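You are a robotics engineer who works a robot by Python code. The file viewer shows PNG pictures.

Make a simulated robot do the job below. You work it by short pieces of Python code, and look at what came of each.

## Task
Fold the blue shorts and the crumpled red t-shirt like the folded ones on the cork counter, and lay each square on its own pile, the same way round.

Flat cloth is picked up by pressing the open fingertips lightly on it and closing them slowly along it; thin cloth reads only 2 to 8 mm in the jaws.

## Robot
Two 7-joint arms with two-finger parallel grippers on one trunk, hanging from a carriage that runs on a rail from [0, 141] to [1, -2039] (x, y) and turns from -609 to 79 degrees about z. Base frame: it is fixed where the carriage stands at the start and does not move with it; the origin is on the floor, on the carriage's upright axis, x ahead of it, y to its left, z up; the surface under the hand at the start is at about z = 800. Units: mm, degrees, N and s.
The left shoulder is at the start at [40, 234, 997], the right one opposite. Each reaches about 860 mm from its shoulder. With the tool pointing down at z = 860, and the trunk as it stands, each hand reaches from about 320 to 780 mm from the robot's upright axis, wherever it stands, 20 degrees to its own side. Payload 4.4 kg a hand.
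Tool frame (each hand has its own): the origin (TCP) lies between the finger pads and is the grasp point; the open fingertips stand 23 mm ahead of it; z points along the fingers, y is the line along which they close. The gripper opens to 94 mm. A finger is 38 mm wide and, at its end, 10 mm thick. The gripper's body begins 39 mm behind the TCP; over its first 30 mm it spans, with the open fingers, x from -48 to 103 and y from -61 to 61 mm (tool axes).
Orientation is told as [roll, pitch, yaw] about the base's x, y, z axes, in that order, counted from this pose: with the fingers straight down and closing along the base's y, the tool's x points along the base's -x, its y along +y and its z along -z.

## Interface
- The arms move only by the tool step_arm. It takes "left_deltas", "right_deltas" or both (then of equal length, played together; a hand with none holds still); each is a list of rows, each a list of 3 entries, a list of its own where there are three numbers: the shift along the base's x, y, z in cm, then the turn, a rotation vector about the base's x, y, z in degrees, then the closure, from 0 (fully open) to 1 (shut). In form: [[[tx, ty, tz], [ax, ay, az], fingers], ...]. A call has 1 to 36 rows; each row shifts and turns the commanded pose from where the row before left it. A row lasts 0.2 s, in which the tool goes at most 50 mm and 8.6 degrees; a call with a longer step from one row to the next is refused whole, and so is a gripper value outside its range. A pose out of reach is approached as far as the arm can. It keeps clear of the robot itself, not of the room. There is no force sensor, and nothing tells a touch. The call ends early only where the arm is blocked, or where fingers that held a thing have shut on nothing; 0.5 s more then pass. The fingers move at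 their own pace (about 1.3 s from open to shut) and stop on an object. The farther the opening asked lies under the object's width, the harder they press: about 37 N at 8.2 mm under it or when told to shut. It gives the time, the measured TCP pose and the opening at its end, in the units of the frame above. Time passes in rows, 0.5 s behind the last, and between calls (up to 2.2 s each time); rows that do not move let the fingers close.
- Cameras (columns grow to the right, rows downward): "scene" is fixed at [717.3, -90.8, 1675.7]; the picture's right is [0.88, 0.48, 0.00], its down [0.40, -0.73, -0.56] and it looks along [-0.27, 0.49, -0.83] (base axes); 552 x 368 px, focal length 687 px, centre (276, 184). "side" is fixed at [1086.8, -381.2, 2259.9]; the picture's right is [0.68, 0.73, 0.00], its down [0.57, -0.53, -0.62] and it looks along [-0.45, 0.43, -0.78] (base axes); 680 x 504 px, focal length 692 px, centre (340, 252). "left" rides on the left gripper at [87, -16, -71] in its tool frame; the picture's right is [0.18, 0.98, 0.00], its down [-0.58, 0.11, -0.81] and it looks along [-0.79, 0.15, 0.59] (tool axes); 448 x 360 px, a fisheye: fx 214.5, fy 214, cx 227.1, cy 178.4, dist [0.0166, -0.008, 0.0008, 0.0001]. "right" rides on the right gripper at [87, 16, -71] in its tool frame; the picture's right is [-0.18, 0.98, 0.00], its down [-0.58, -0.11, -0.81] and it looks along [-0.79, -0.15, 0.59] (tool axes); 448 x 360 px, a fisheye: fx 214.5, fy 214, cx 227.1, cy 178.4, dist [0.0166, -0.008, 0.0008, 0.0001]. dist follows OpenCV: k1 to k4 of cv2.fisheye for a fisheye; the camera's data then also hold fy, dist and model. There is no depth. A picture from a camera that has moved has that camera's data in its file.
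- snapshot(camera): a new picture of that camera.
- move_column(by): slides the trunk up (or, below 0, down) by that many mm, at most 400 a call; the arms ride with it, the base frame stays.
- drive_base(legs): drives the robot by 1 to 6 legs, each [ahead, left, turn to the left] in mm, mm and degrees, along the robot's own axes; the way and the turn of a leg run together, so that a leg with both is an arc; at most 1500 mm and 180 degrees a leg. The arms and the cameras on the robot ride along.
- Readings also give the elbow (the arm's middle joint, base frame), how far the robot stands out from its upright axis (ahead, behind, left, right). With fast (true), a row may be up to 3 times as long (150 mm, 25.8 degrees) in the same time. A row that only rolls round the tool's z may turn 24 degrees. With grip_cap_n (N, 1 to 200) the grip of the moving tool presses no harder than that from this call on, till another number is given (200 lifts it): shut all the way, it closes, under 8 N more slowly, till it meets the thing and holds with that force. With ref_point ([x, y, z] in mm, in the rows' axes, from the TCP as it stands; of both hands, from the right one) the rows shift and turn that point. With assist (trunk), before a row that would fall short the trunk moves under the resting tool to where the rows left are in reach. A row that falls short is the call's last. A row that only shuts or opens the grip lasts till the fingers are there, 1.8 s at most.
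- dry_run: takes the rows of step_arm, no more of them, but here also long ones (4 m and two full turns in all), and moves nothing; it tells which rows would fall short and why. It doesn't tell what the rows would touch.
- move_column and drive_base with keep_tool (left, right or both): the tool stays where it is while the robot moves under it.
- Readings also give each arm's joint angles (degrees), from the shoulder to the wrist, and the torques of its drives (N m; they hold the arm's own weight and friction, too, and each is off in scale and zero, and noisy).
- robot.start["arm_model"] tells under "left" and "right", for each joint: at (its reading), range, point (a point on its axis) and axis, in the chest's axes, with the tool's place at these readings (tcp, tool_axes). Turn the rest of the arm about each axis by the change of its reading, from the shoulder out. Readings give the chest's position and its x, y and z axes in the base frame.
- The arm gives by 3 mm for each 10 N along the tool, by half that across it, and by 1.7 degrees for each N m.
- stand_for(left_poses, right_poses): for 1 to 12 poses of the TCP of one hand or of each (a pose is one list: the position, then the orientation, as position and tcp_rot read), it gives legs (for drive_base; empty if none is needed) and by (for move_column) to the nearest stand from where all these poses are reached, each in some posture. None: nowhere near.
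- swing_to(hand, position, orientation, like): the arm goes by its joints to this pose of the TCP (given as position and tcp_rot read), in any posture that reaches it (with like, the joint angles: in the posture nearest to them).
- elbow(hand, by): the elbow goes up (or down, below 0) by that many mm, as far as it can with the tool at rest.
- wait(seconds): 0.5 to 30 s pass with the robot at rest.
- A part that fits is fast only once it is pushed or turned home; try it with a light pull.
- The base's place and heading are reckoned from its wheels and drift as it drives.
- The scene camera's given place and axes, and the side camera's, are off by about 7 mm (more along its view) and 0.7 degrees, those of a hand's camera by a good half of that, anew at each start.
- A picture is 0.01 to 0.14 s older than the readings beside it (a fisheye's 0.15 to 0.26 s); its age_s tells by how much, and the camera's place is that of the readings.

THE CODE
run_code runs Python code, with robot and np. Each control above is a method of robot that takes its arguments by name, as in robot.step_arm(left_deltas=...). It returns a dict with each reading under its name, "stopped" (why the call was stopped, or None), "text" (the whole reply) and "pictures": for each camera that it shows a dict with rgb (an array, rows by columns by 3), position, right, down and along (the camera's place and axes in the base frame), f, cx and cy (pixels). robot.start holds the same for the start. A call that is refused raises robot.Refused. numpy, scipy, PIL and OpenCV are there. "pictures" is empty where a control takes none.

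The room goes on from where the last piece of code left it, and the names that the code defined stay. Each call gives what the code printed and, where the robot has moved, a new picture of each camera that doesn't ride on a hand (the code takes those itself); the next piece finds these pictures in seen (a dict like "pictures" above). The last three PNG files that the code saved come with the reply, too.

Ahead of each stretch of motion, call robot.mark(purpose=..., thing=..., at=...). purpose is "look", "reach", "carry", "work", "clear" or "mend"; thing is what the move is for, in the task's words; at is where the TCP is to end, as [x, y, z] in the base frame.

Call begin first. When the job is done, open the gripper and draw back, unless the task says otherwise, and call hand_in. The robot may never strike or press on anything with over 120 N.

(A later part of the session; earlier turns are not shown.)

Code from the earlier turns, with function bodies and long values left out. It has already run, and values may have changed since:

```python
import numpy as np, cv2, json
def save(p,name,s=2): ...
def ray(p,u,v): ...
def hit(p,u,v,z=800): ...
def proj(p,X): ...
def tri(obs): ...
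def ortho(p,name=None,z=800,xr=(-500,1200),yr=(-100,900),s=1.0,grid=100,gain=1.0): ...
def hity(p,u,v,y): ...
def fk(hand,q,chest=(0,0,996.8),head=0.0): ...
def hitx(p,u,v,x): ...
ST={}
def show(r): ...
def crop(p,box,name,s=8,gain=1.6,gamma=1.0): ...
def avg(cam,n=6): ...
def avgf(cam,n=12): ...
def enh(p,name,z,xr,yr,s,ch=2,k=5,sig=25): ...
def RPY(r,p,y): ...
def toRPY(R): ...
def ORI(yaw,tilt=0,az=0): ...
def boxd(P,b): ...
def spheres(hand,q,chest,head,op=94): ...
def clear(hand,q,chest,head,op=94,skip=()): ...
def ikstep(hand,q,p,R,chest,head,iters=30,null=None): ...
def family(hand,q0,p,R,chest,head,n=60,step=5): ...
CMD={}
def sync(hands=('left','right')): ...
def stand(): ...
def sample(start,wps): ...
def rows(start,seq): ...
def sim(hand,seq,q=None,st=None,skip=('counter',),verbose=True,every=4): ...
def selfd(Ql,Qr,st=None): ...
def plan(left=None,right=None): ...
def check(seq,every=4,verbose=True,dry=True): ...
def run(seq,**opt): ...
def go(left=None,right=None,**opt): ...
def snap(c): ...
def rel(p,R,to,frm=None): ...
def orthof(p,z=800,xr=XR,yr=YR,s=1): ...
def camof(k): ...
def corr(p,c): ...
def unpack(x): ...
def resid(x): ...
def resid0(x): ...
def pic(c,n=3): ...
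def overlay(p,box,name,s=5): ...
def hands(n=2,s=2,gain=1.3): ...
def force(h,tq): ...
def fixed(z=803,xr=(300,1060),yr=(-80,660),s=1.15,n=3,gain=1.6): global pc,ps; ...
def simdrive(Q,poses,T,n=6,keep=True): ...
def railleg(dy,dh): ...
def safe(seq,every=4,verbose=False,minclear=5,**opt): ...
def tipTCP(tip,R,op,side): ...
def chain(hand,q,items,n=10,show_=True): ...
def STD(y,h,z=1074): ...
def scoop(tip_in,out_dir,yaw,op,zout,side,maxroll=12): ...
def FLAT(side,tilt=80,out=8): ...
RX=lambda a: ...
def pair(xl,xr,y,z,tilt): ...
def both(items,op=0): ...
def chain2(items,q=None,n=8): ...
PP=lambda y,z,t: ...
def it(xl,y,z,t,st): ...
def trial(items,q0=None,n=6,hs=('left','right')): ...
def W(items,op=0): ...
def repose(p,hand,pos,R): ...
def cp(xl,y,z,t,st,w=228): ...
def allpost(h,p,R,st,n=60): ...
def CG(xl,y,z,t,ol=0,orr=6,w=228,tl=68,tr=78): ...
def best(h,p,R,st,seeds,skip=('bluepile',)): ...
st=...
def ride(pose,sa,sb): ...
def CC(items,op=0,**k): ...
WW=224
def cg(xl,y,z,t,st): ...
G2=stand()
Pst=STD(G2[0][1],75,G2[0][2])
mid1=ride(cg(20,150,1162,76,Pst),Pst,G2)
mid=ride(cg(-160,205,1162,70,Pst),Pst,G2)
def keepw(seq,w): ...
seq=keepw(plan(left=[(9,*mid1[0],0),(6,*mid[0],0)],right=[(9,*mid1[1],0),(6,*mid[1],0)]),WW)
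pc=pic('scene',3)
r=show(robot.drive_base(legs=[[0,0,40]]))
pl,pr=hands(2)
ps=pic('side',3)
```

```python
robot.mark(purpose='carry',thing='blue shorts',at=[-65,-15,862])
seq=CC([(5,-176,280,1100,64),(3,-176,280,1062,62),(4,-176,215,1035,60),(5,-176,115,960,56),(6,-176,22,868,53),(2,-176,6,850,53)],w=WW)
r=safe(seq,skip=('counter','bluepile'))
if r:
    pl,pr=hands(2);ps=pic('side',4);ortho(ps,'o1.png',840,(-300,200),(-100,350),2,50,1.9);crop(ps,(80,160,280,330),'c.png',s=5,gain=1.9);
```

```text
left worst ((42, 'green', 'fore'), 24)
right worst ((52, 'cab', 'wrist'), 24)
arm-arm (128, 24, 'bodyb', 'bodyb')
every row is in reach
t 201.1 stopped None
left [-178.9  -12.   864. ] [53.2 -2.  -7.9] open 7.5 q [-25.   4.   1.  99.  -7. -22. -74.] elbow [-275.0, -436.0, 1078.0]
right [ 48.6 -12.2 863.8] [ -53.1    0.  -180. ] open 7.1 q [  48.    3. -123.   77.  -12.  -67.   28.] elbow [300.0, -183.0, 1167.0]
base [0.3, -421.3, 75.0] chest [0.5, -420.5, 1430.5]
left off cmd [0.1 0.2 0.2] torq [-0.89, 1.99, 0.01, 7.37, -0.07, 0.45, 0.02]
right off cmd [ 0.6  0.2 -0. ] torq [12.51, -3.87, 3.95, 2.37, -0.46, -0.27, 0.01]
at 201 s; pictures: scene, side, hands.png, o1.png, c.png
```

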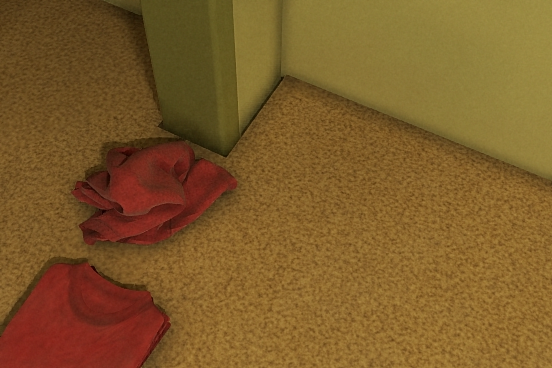

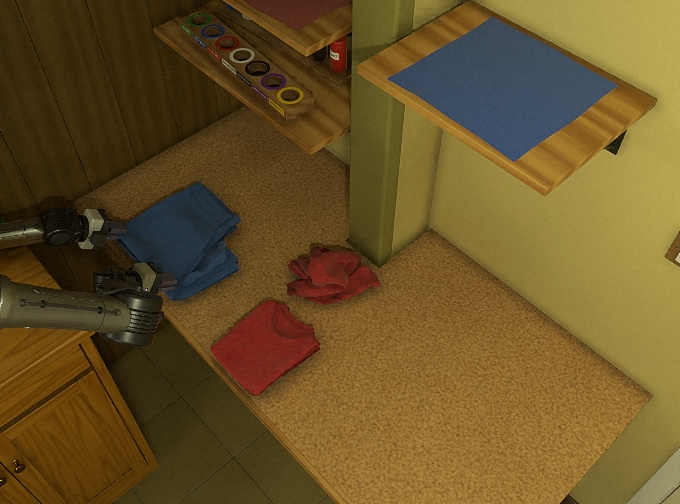

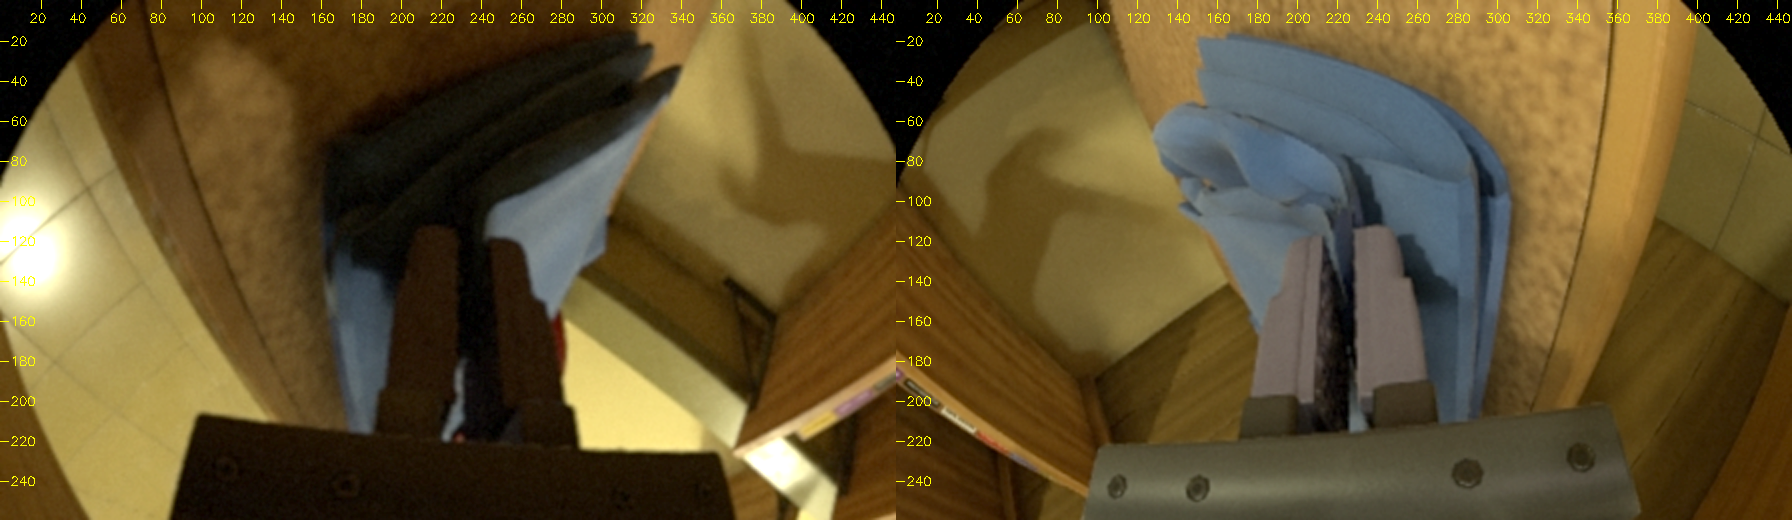

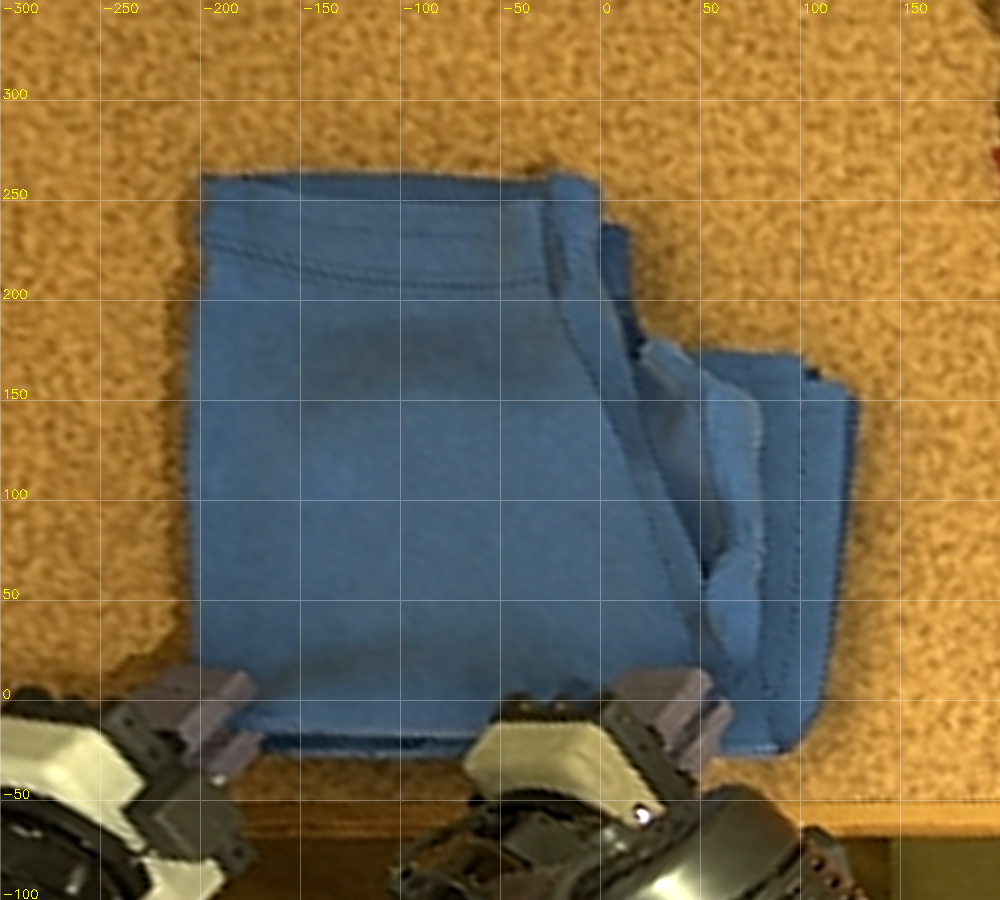

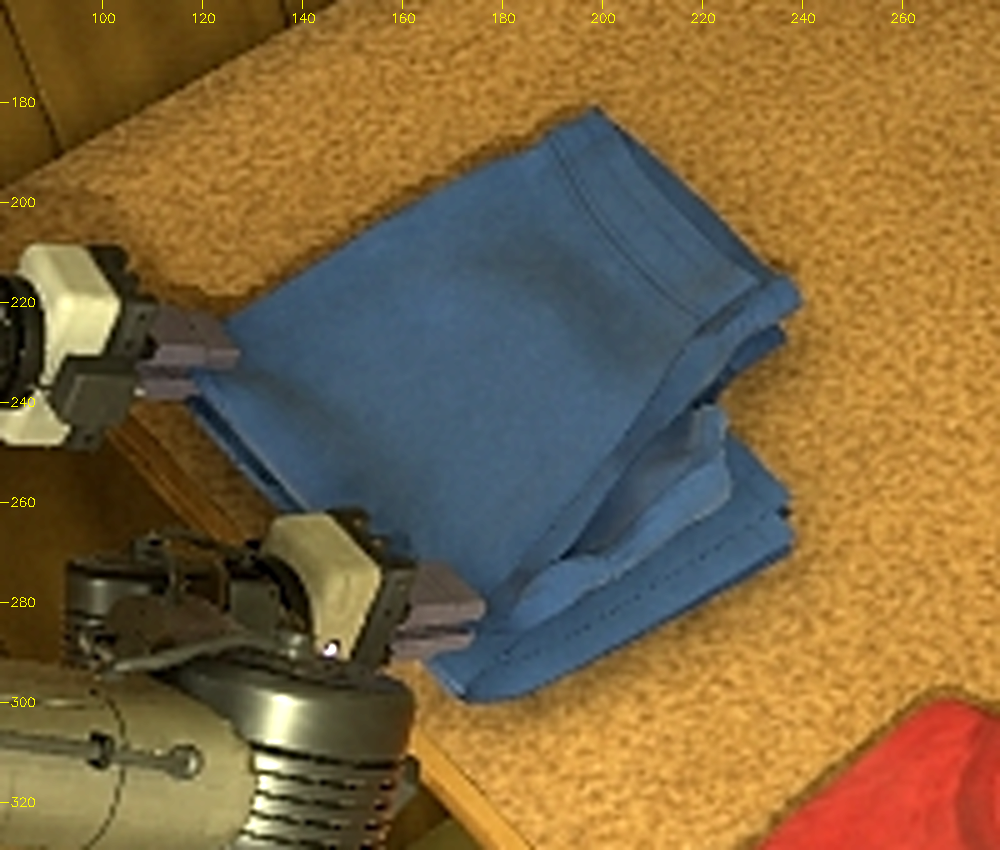

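```python
r=safe(CC([(2,-172,1,844,55)],w=WW),skip=('counter','bluepile'))
robot.mark(purpose='clear',thing='blue shorts',at=[-60,-70,920])
seq=CC([(3,-172,5,852,55,26),(1,-172,5,852,55,28),(5,-172,-32,852,55,30),(4,-165,-42,915,50,40)],w=WW)
r=safe(seq,skip=('counter','bluepile'))
if r:
    pl,pr=hands(2);ps=pic('side',4);ortho(ps,'o1.png',845,(-300,200),(-100,350),2,50,1.9);crop(ps,(80,160,280,330),'c.png',s=5,gain=1.9);
```

```text
left worst ((41, 'green', 'fore'), 0)
right worst ((39, 'cab', 'wrist'), 1)
arm-arm (128, 1, 'bodyb', 'bodyb')
every row is in reach
t 202.1 stopped None
left [-176.2  -16.9  858.6] [55.3 -1.8 -7.8] open 7.5 q [-25.   2.   2.  97.  -9. -18. -74.] elbow [-265.0, -442.0, 1078.0]
right [ 51.9 -16.6 858. ] [-5.530e+01 -1.000e-01 -1.799e+02] open 7.1 q [  47.    3. -124.   76.  -16.  -68.   30.] elbow [300.0, -189.0, 1161.0]
base [0.3, -421.3, 75.0] chest [0.2, -420.2, 1430.6]
left off cmd [-1.2  0.7  1.5] torq [-1.6, 1.04, -0.38, 6.61, -0.06, 0.19, 0.04]
right off cmd [-0.1  1.2  0.8] torq [10.93, -3.03, 2.82, 1.37, 0.06, -0.28, 0.03]
left worst ((30, 'cab', 'body'), 9)
right worst ((30, 'cab', 'body'), 8)
arm-arm (128, 12, 'bodyb', 'bodyb')
every row is in reach
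t 205.3 stopped None
left [-168.2  -59.6  929.7] [50.2 -2.7 -7.5] open 40.8 q [-33.   2.   1. 117.  -6. -34. -76.] elbow [-273.0, -491.0, 1100.0]
right [ 60.  -59.6 930.2] [ -50.2    0.  -179.9] open 40.5 q [  53.    9. -123.   99.   -8.  -79.   24.] elbow [346.0, -172.0, 1193.0]
base [0.3, -421.3, 75.0] chest [0.5, -420.7, 1429.7]
left off cmd [-0.2 -0.2 -0. ] torq [-2.22, 0.32, 0.1, 8.35, -0.26, 0.85, 0.01]
right off cmd [1.  0.  0.4] torq [12.48, -3.74, 4.8, 2.78, -0.71, -0.25, 0.02]
at 205 s; pictures: scene, side, hands.png, o1.png, c.png
```

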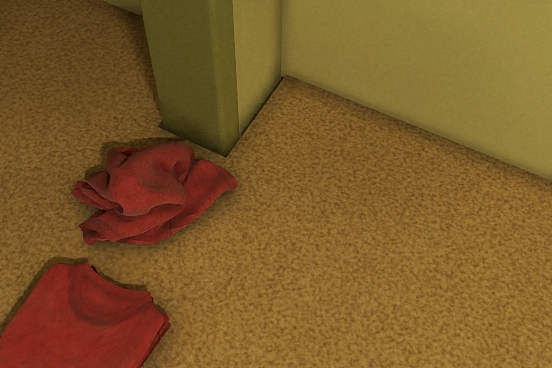

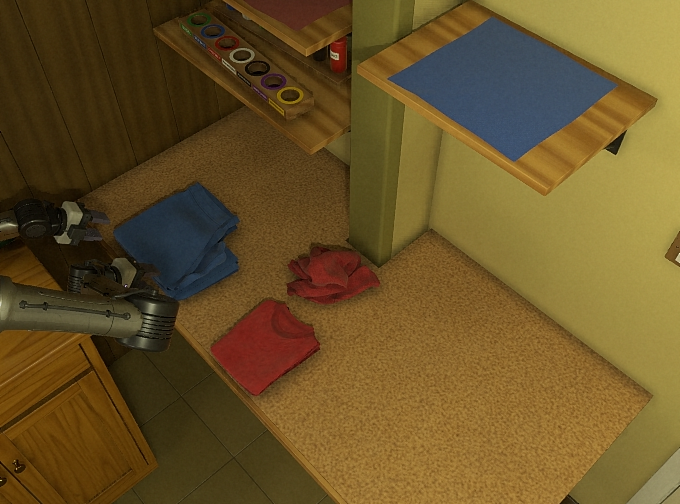

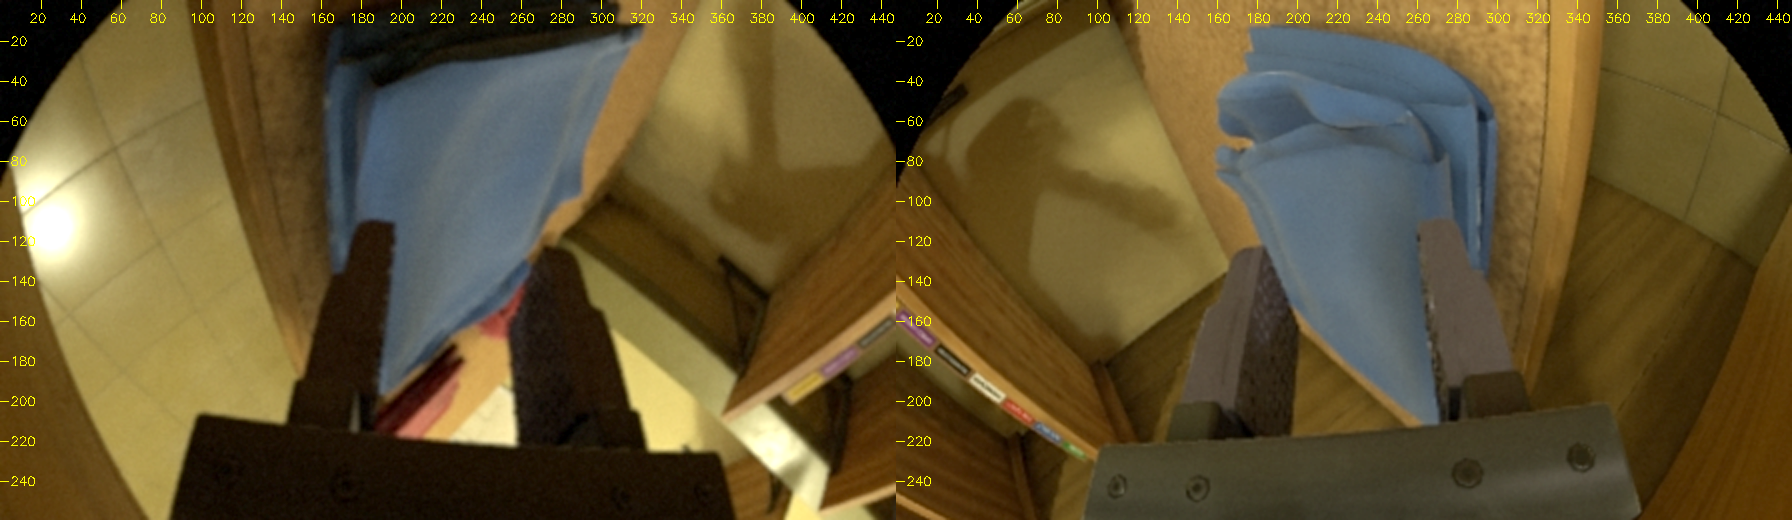

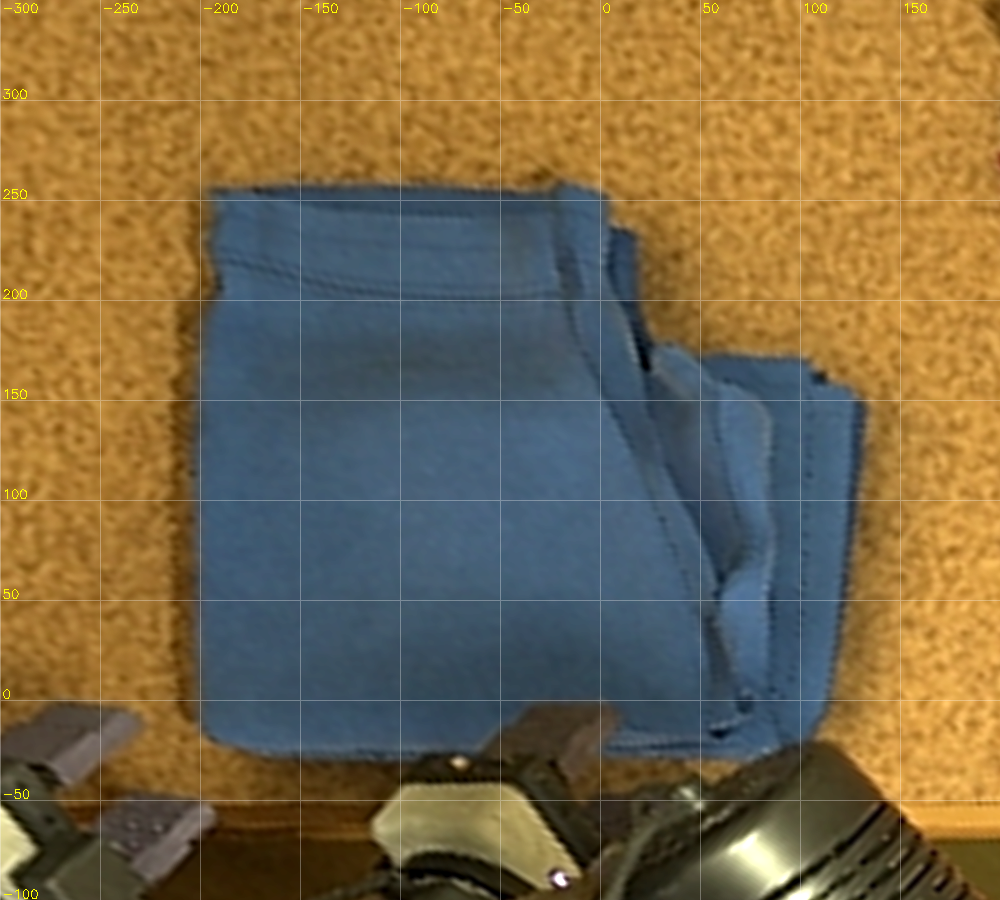

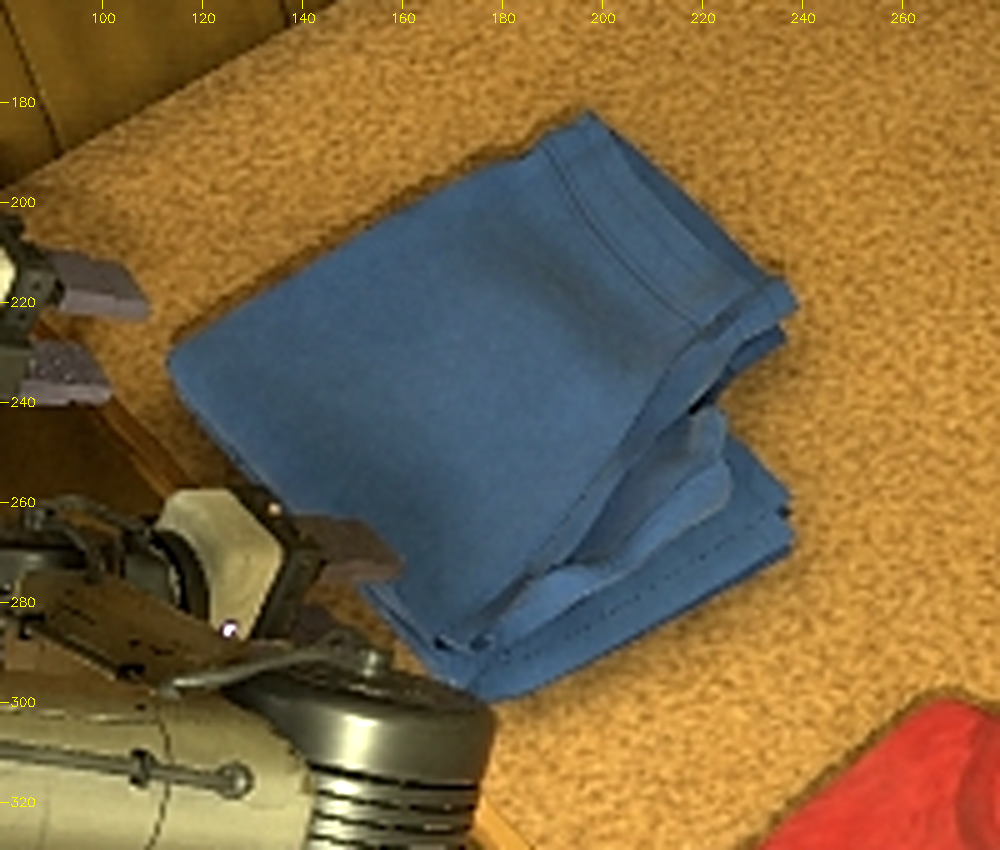

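```python
pr=pic('right',5);ps=pic('side',6)
crop(pr,(140,0,310,130),'c2.png',s=8,gain=1.6);crop(ps,(160,200,250,305),'c.png',s=10,gain=2.0);
```

```text
at 205 s; pictures: c2.png, c.png
```

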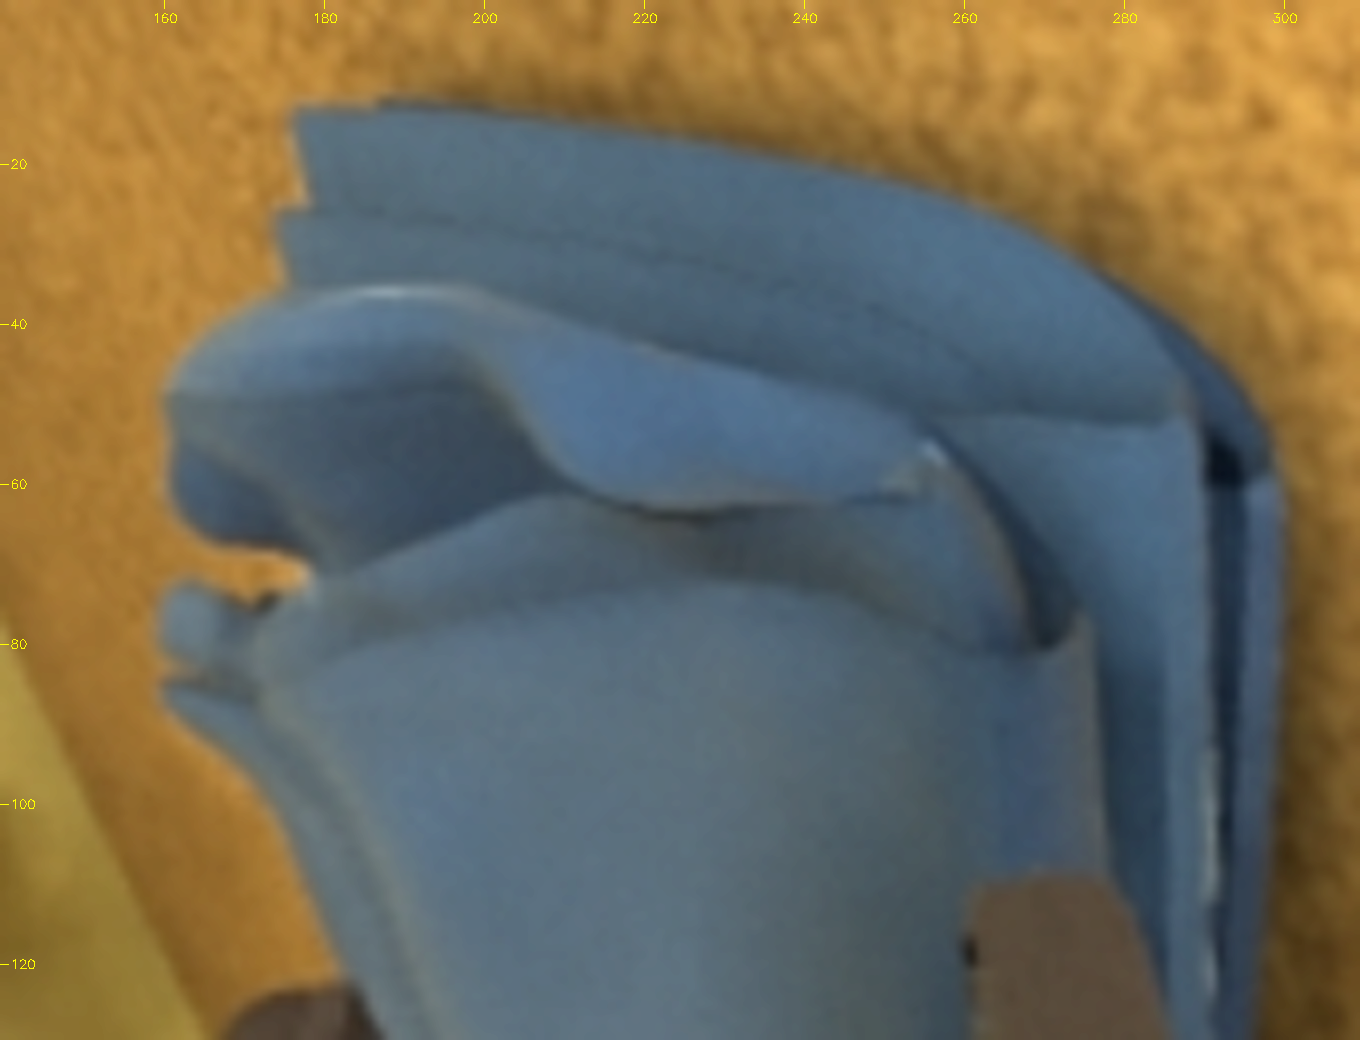

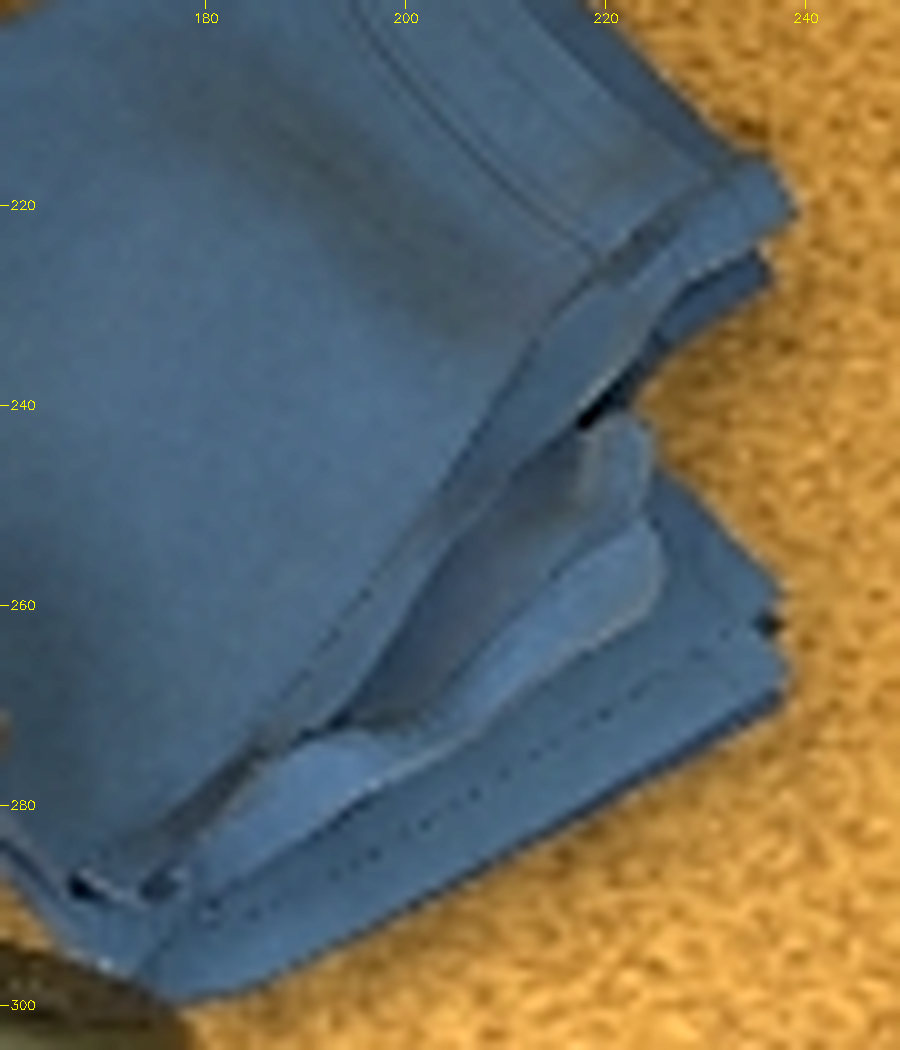

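```python
for n,a,b in(('tip',(222,241),(161,60)),('seam',(223,252),(161,49)),('flap',(194,273),(220,63)),('crease',(177,287),(256,56)),('pile corner',(238,260),(174,27)),('pile2',(238.5,267),(176,14)),('waist',(235,215),(161,74)),('topwaist',(232,217),(160,86))):
    print(n,tri([(ps,*a),(pr,*b)]))
for P_ in([74,180,832],[74,20,832]): print(proj(ps,np.array(P_,float)),proj(pr,np.array(P_,float)))
```

```text
tip (array([ 49.4, 166.6, 867.4]), [3.7, 3.7])
seam (array([ 73.5, 148. , 865.6]), [1.0, 1.0])
flap (array([ 55.8,  63. , 837.5]), [2.8, 2.8])
crease (array([ 73.2,   3.1, 843.1]), [2.3, 2.3])
pile corner (array([ 89.9, 177.3, 824.1]), [2.4, 2.4])
pile2 (array([108.8, 164.8, 821.6]), [1.4, 1.4])
waist (array([ -7.9, 253.9, 850. ]), [7.9, 7.9])
topwaist (array([-13.8, 240.5, 859.2]), [2.8, 2.8])
[234.36119468 253.27064264] [172.2208506   36.93357347]
[183.93283784 286.85879606] [250.03110168  50.0651436 ]
at 205 s; pictures: none, as the robot has not moved
```

```python
s1=stand();Rv=ORI(180,0,0)
chain('right',ST['right_joint angles'],[(CMD['right'][0],CMD['right'][1],s1),([30,60,935],ORI(180,20,-90),s1),([22,128,885],Rv,s1),([60,130,864],Rv,s1),([105,132,861],Rv,s1),([130,135,930],Rv,s1)]);
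pc=pic('scene',8);ps=pic('side',8)
crop(pc,(60,125,250,255),'c.png',s=8,gain=2.0,gamma=1.0);crop(ps,(278,232,390,312),'c2.png',s=12,gain=2.0);
```

```text
start [  53.    9. -123.   99.   -8.  -79.   24.] 0 0
   [ 30  60 935] [  63.   -1. -113.   73.   45.  -58.   -8.] el [ 287. -118. 1247.] err 0 (75, 'cab', 'body')
   [ 22 128 885] [ 53. -22. -93.  15.  68. -59. -61.] el [ 140. -143. 1225.] err 16 (110, 'bluepile', 'body')
   [ 60 130 864] [ 50. -22. -74.  10.  51. -58. -67.] el [ 146. -146. 1219.] err 17 (91, 'bluepile', 'body')
   [105 132 861] [ 52. -17. -89.  12.  68. -57. -69.] el [ 174. -142. 1214.] err 16 (86, 'bluepile', 'body')
   [130 135 930] [ 58.  -3. -90.  41.  66. -67. -56.] el [ 270. -127. 1230.] err 8 (91, 'bluepile', 'body')
at 205 s; pictures: c.png, c2.png
```

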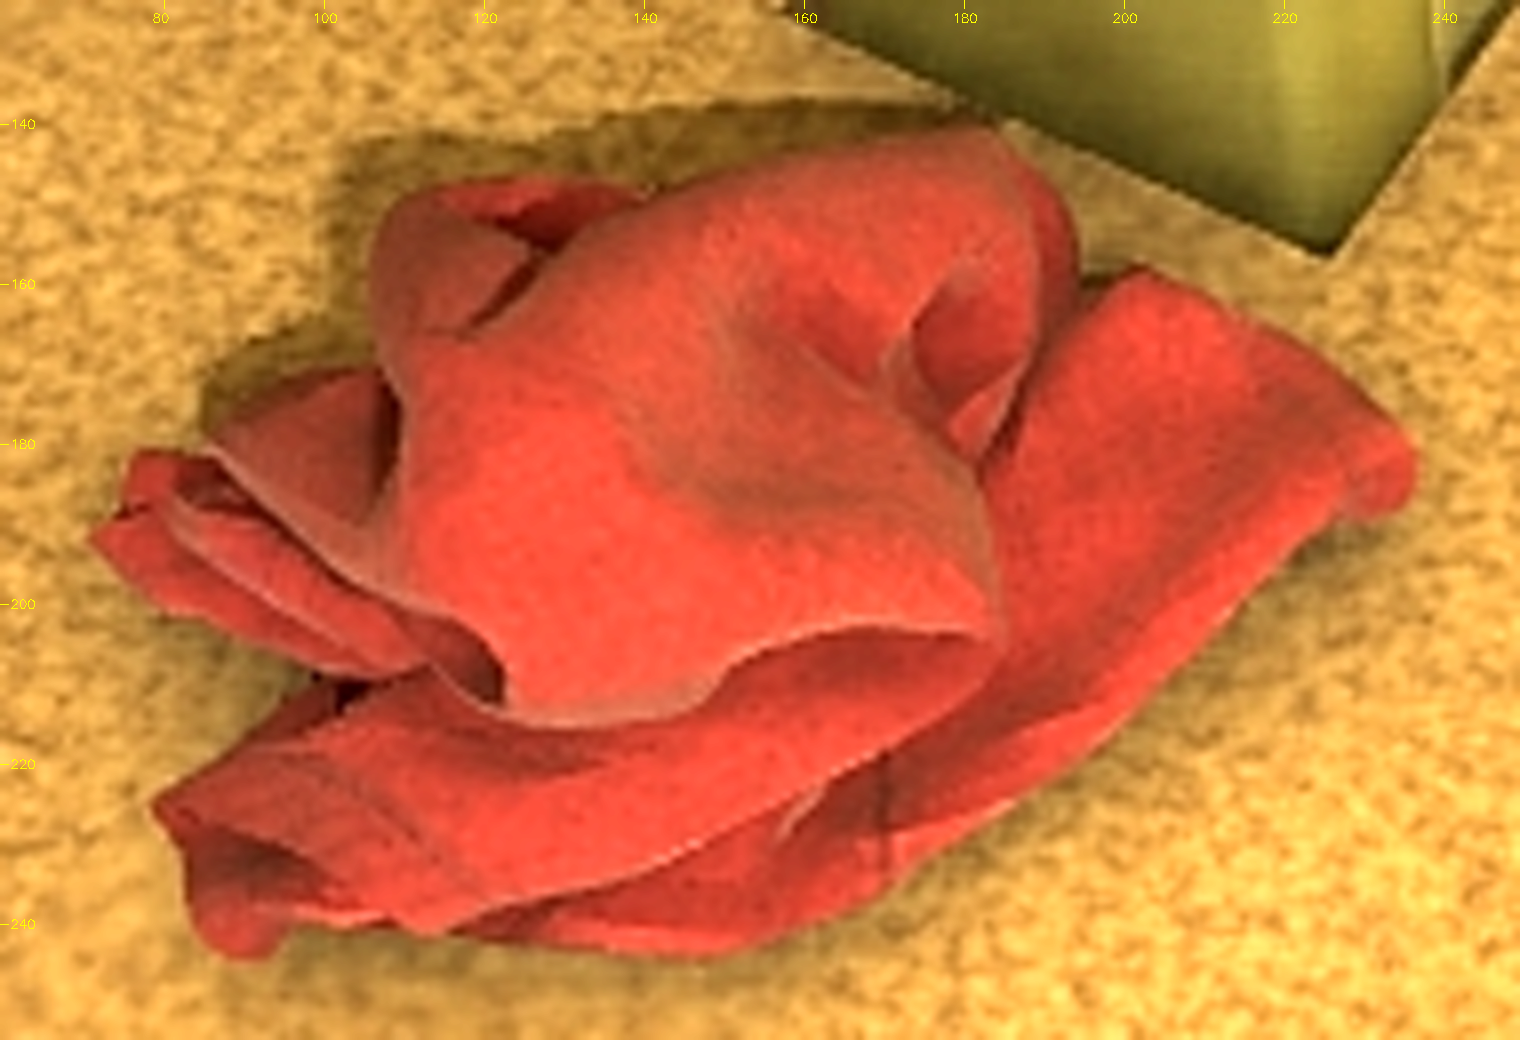

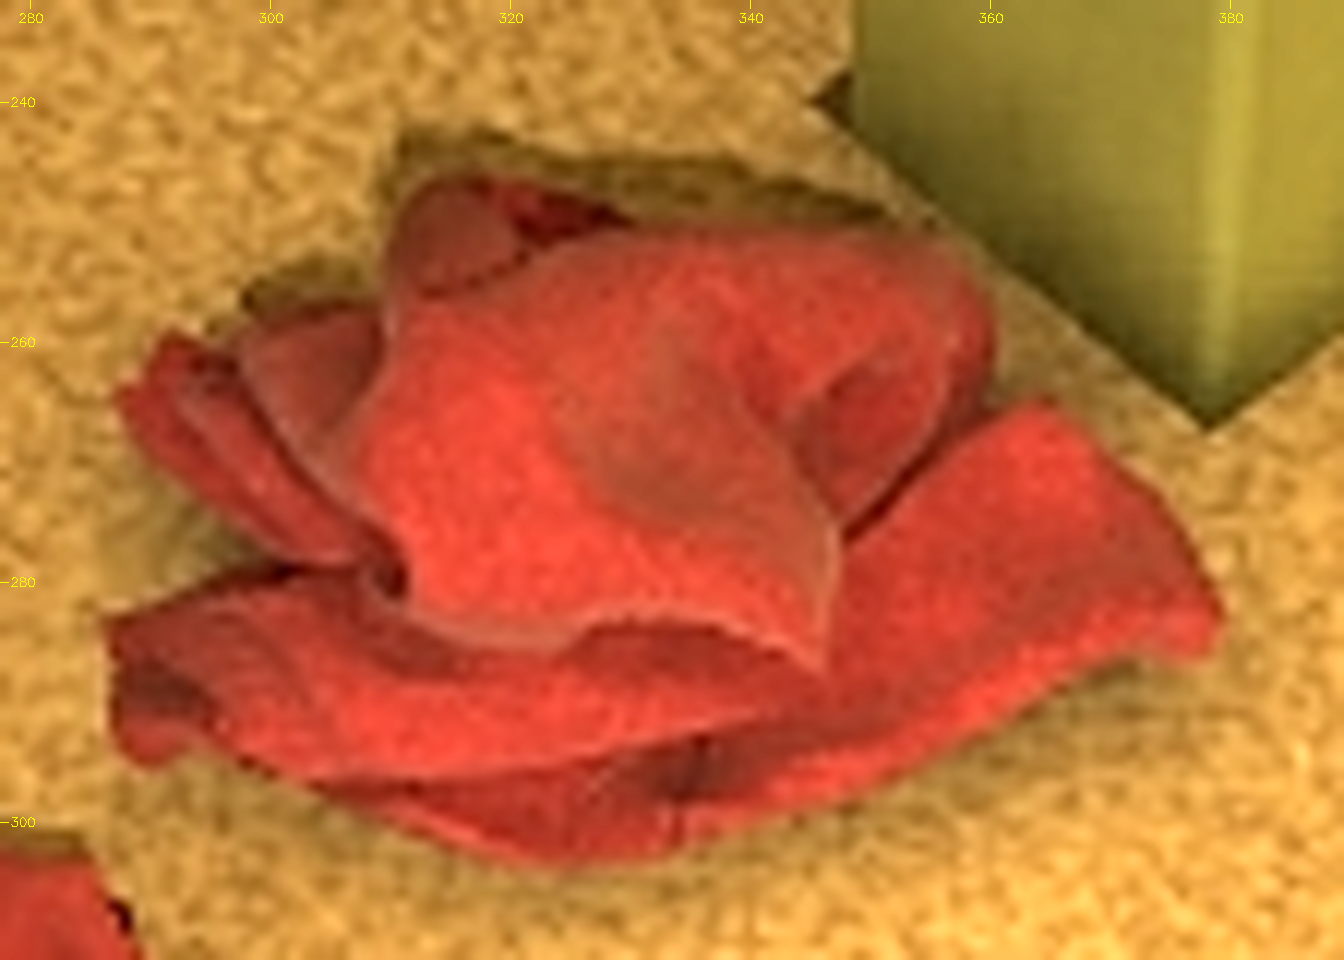

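```python
Rs=ORI(180,20,-90)
def T(tip,R): return np.array(tip,float)-R[:,2]*23
robot.mark(purpose='mend',thing='blue shorts',at=list(T([115,145,840],Rs).round()))
seq=plan(right=[(5,T([30,95,905],ORI(180,28,-90)),ORI(180,28,-90),10),(3,T([28,138,868],Rs),Rs,4),(3,T([55,142,850],Rs),Rs,4),(3,T([85,146,840],Rs),Rs,4),(3,T([122,150,839],Rs),Rs,4),(4,T([175,135,925],ORI(180,28,-90)),ORI(180,28,-90),4)])
r=safe(seq,skip=('counter','bluepile'),verbose=True)
if r:
    pr=pic('right',3);ps=pic('side',5)
    crop(pr,(0,0,448,260),'c2.png',s=3,gain=1.5);crop(ps,(160,200,250,305),'c.png',s=8,gain=2.0);
```

```text
right 3 [ 33.  59. 927.] [  61.    0. -116.   76.   26.  -58.    5.] el [ 294. -127. 1234.] err 0 0 [(160, 'redpile', 'cam'), (174, 'cab', 'body')]
  right 7 [ 28. 130. 890.] [  57.  -13. -113.   40.   57.  -45.  -29.] el [ 206. -130. 1224.] err 0 0 [(143, 'redpile', 'cam'), (233, 'shelfL', 'wrist')]
  right 11 [ 65. 135. 867.] [  55.  -11. -112.   35.   59.  -41.  -35.] el [ 214. -137. 1213.] err 0 0 [(102, 'redpile', 'cam'), (240, 'cab', 'body')]
  right 15 [109. 141. 861.] [  55.   -7. -111.   36.   61.  -39.  -39.] el [ 242. -137. 1211.] err 0 0 [(75, 'redpile', 'cam'), (240, 'shelfL', 'wrist')]
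  right 19 [167. 128. 929.] [  66.   10. -115.   68.   45.  -43.  -17.] el [ 359. -128. 1264.] err 0 0 [(120, 'redpile', 'body'), (227, 'shelfL', 'body')]
  right 20 [175. 124. 945.] [  67.   12. -114.   73.   41.  -45.  -14.] el [ 376. -131. 1274.] err 0 0 [(129, 'redpile', 'body'), (222, 'shelfL', 'body')]
right worst ((71, 'redpile', 'cam'), 16)
arm-arm (126, 0, 'bodyb', 'bodyb')
every row is in reach
t 210.1 stopped None
left [-168.2  -59.6  929.7] [50.2 -2.7 -7.5] open 40.8 q [-33.   2.   1. 117.  -6. -34. -76.] elbow [-273.0, -491.0, 1100.0]
right [175.5 123.7 945.4] [-28.1   0.  179.9] open 4.2 q [  66.   13. -112.   73.   40.  -46.  -15.] elbow [379.0, -135.0, 1267.0]
base [0.3, -421.3, 75.0] chest [0.5, -420.7, 1429.7]
right off cmd [ 0.5 -0.5  0.1] torq [19.93, -1.51, 6.68, -0.15, -0.2, 0.16, -0.04]
at 210 s; pictures: scene, side, c2.png, c.png
```

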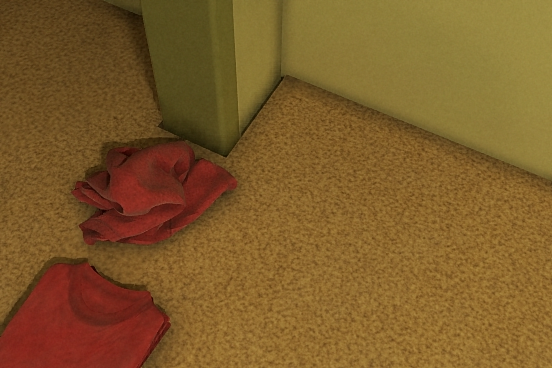

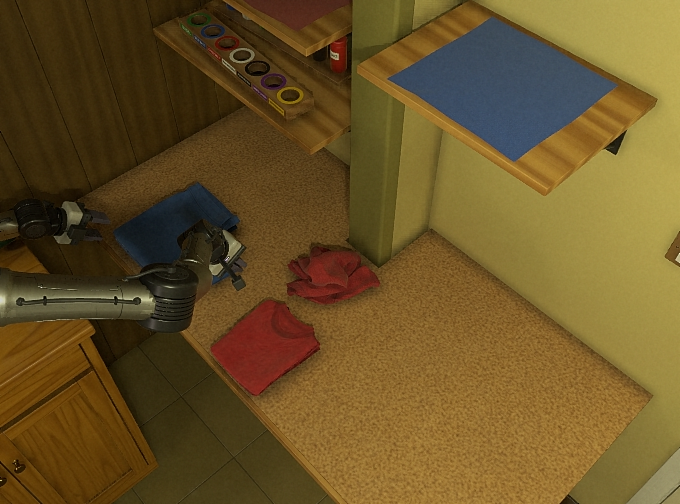

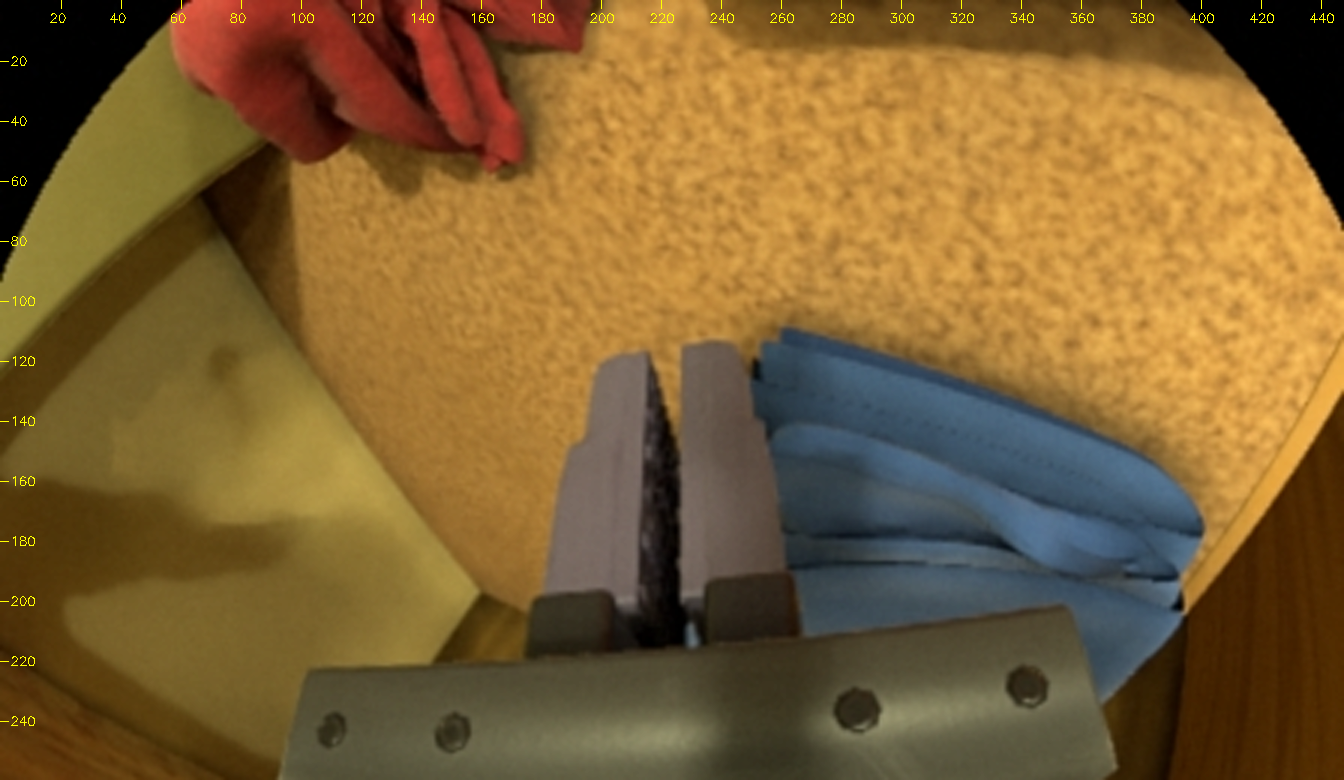

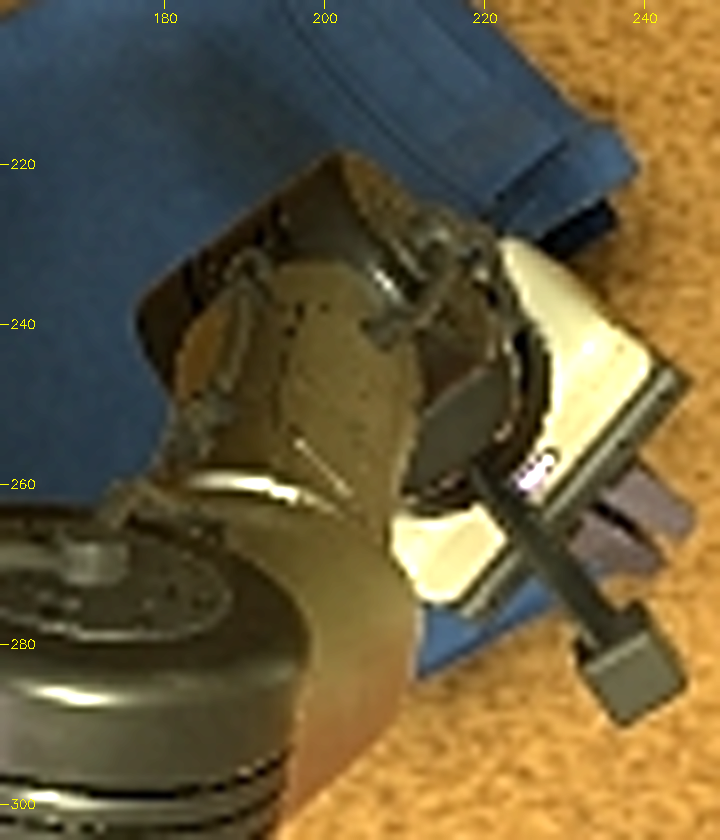

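```python
def renh(p,box,name,s=8,sig=5,k=3.0):
    a=np.asarray(p['rgb'],float)[box[1]:box[3],box[0]:box[2]]
    g=np.log(a.sum(-1)+5);m=(a[...,0]>1.9*a[...,1]).astype(float);m=cv2.erode(m,np.ones((2,2)))
    bl=cv2.GaussianBlur(g*m,(0,0),sig)/np.maximum(cv2.GaussianBlur(m,(0,0),sig),1e-3)
    d=np.clip(0.55+k*(g-bl)+0.5*(bl-np.median(g[m>0])),0,1)*255
    out=np.where(m[...,None]>0,d[...,None]*np.array([1,.92,.92]),a*0.8)
    q=dict(p);full=np.zeros(np.asarray(p['rgb']).shape);full[box[1]:box[3],box[0]:box[2]]=out;q['rgb']=full
    return crop(q,box,name,s=s,gain=1.0)
pc=pic('scene',24);renh(pc,(60,125,250,255),'c.png',8,4,2.5);
pr=pic('right',6);crop(pr,(40,0,220,80),'c2.png',s=7,gain=1.6);
```

```text
at 210 s; pictures: c.png, c2.png
```

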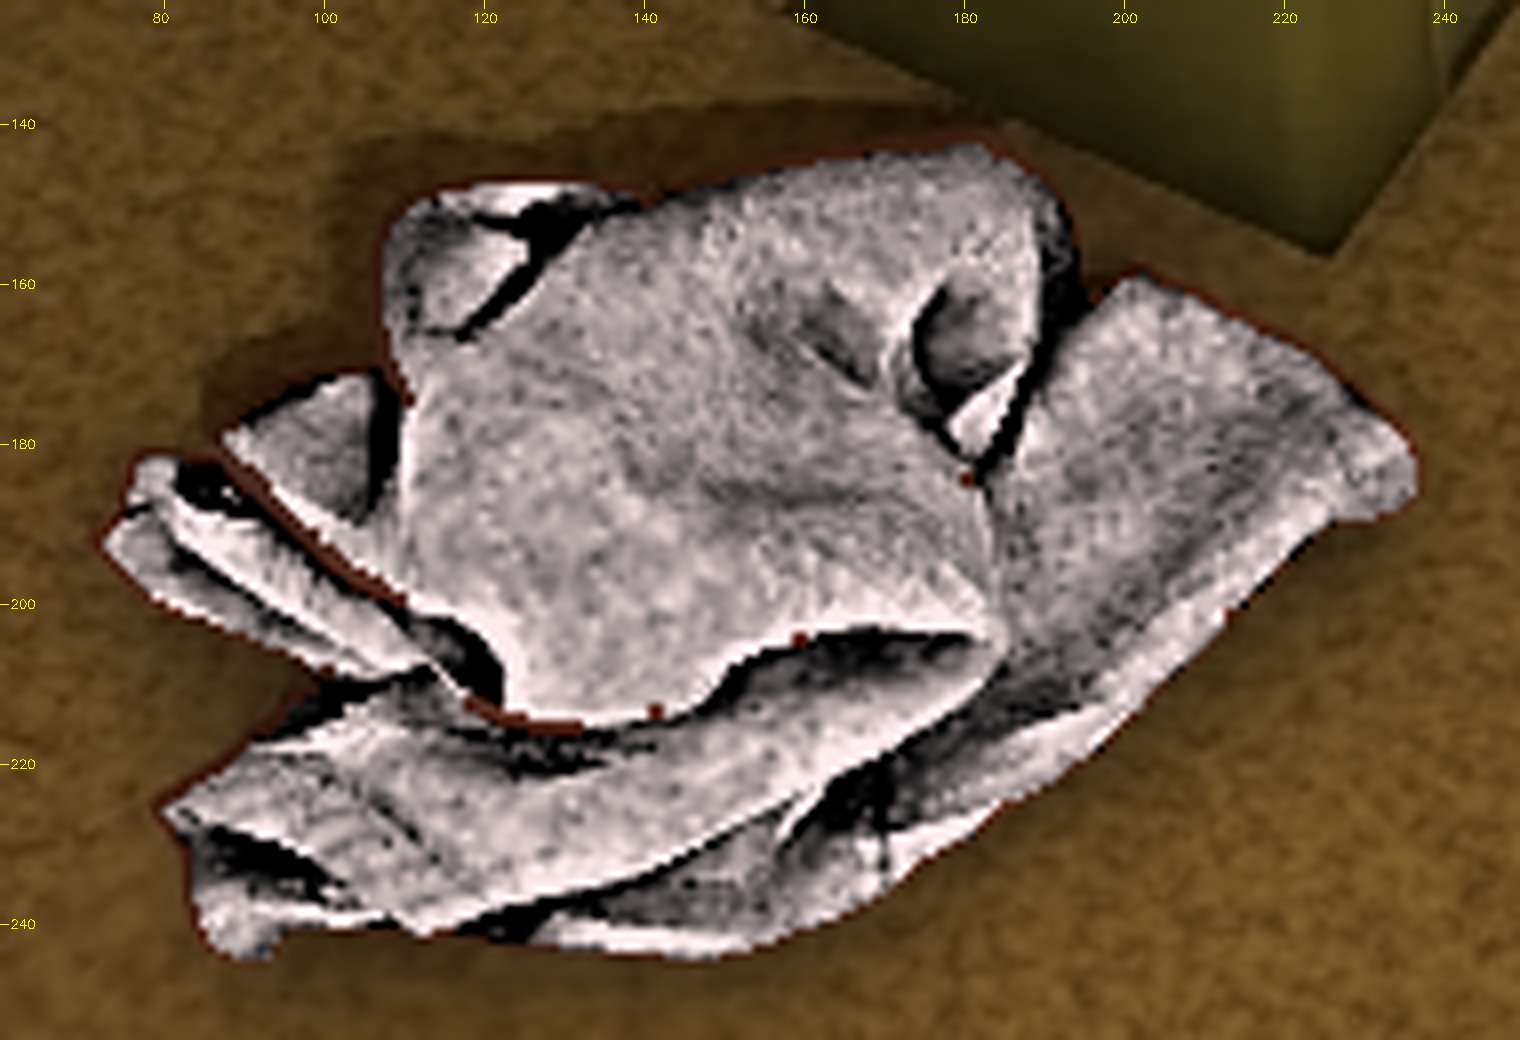

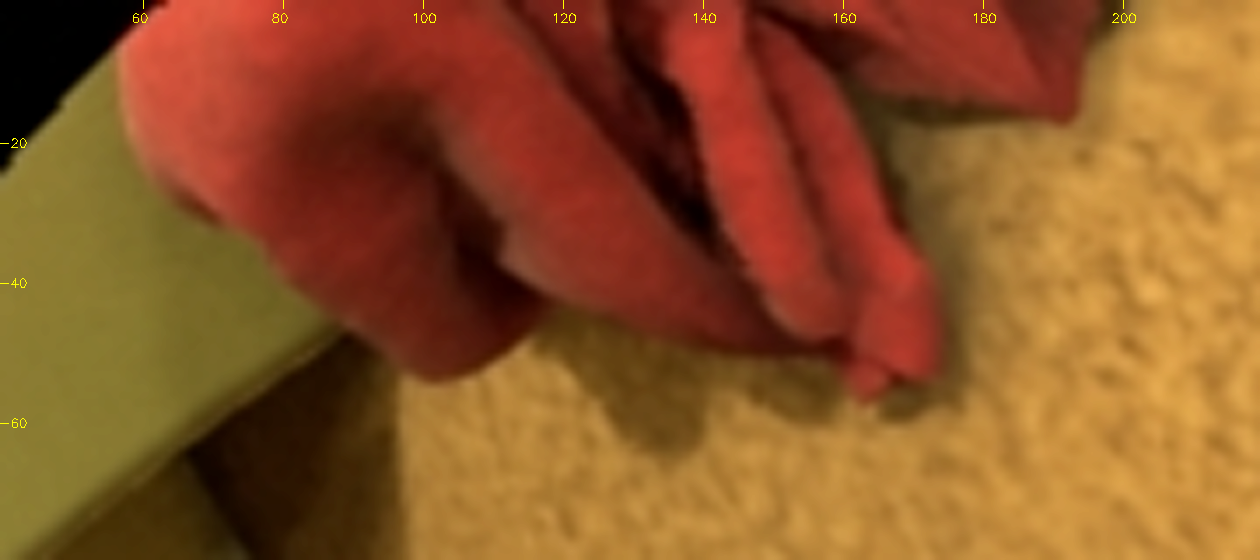

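```python
ps=pic('side',6)
print('tip',tri([(pc,79,226),(ps,286.3,283.5),(pr,192.5,16.5)]))
print('lobe',tri([(pc,88,243),(ps,290,295)]))
print('edge end',tri([(pc,111,240.5),(ps,303,296.5)]))
print('stitch',tri([(pc,92,218),(ps,295,281.5)]))
print('left lobe',tri([(pc,71,192),(ps,287,264.5),(pr,171,52)]))
print('right lobe',tri([(pc,236,182),(ps,379,283)]))
print('top',tri([(pc,183,204),(ps,346,287)]))
for z in(805,820,835): print(z,hit(pc,79,226,z).round(),hit(pc,111,240.5,z).round(),hit(pc,88,243,z).round())
ortho(pc,'o1.png',825,(140,420),(180,460),3.5,20,2.0);
```

```text
tip (array([224.9, 229.1, 804.1]), [1.0, 0.3, 1.2])
lobe (array([249.2, 217.6, 789.8]), [2.3, 2.3])
edge end (array([279.7, 235.3, 797.1]), [2.7, 2.7])
stitch (array([238.8, 246.3, 811.2]), [1.1, 1.1])
left lobe (array([187.6, 264.1, 818.9]), [0.3, 0.5, 0.2])
right lobe (array([392. , 401.6, 814.4]), [0.0, 0.0])
top (array([338.8, 334.5, 804.9]), [0.5, 0.5])
805 [226. 228. 805.] [282. 231. 805.] [255. 211. 805.]
820 [235. 222. 820.] [289. 225. 820.] [263. 206. 820.]
835 [243. 217. 835.] [297. 219. 835.] [271. 201. 835.]
at 210 s; pictures: o1.png
```

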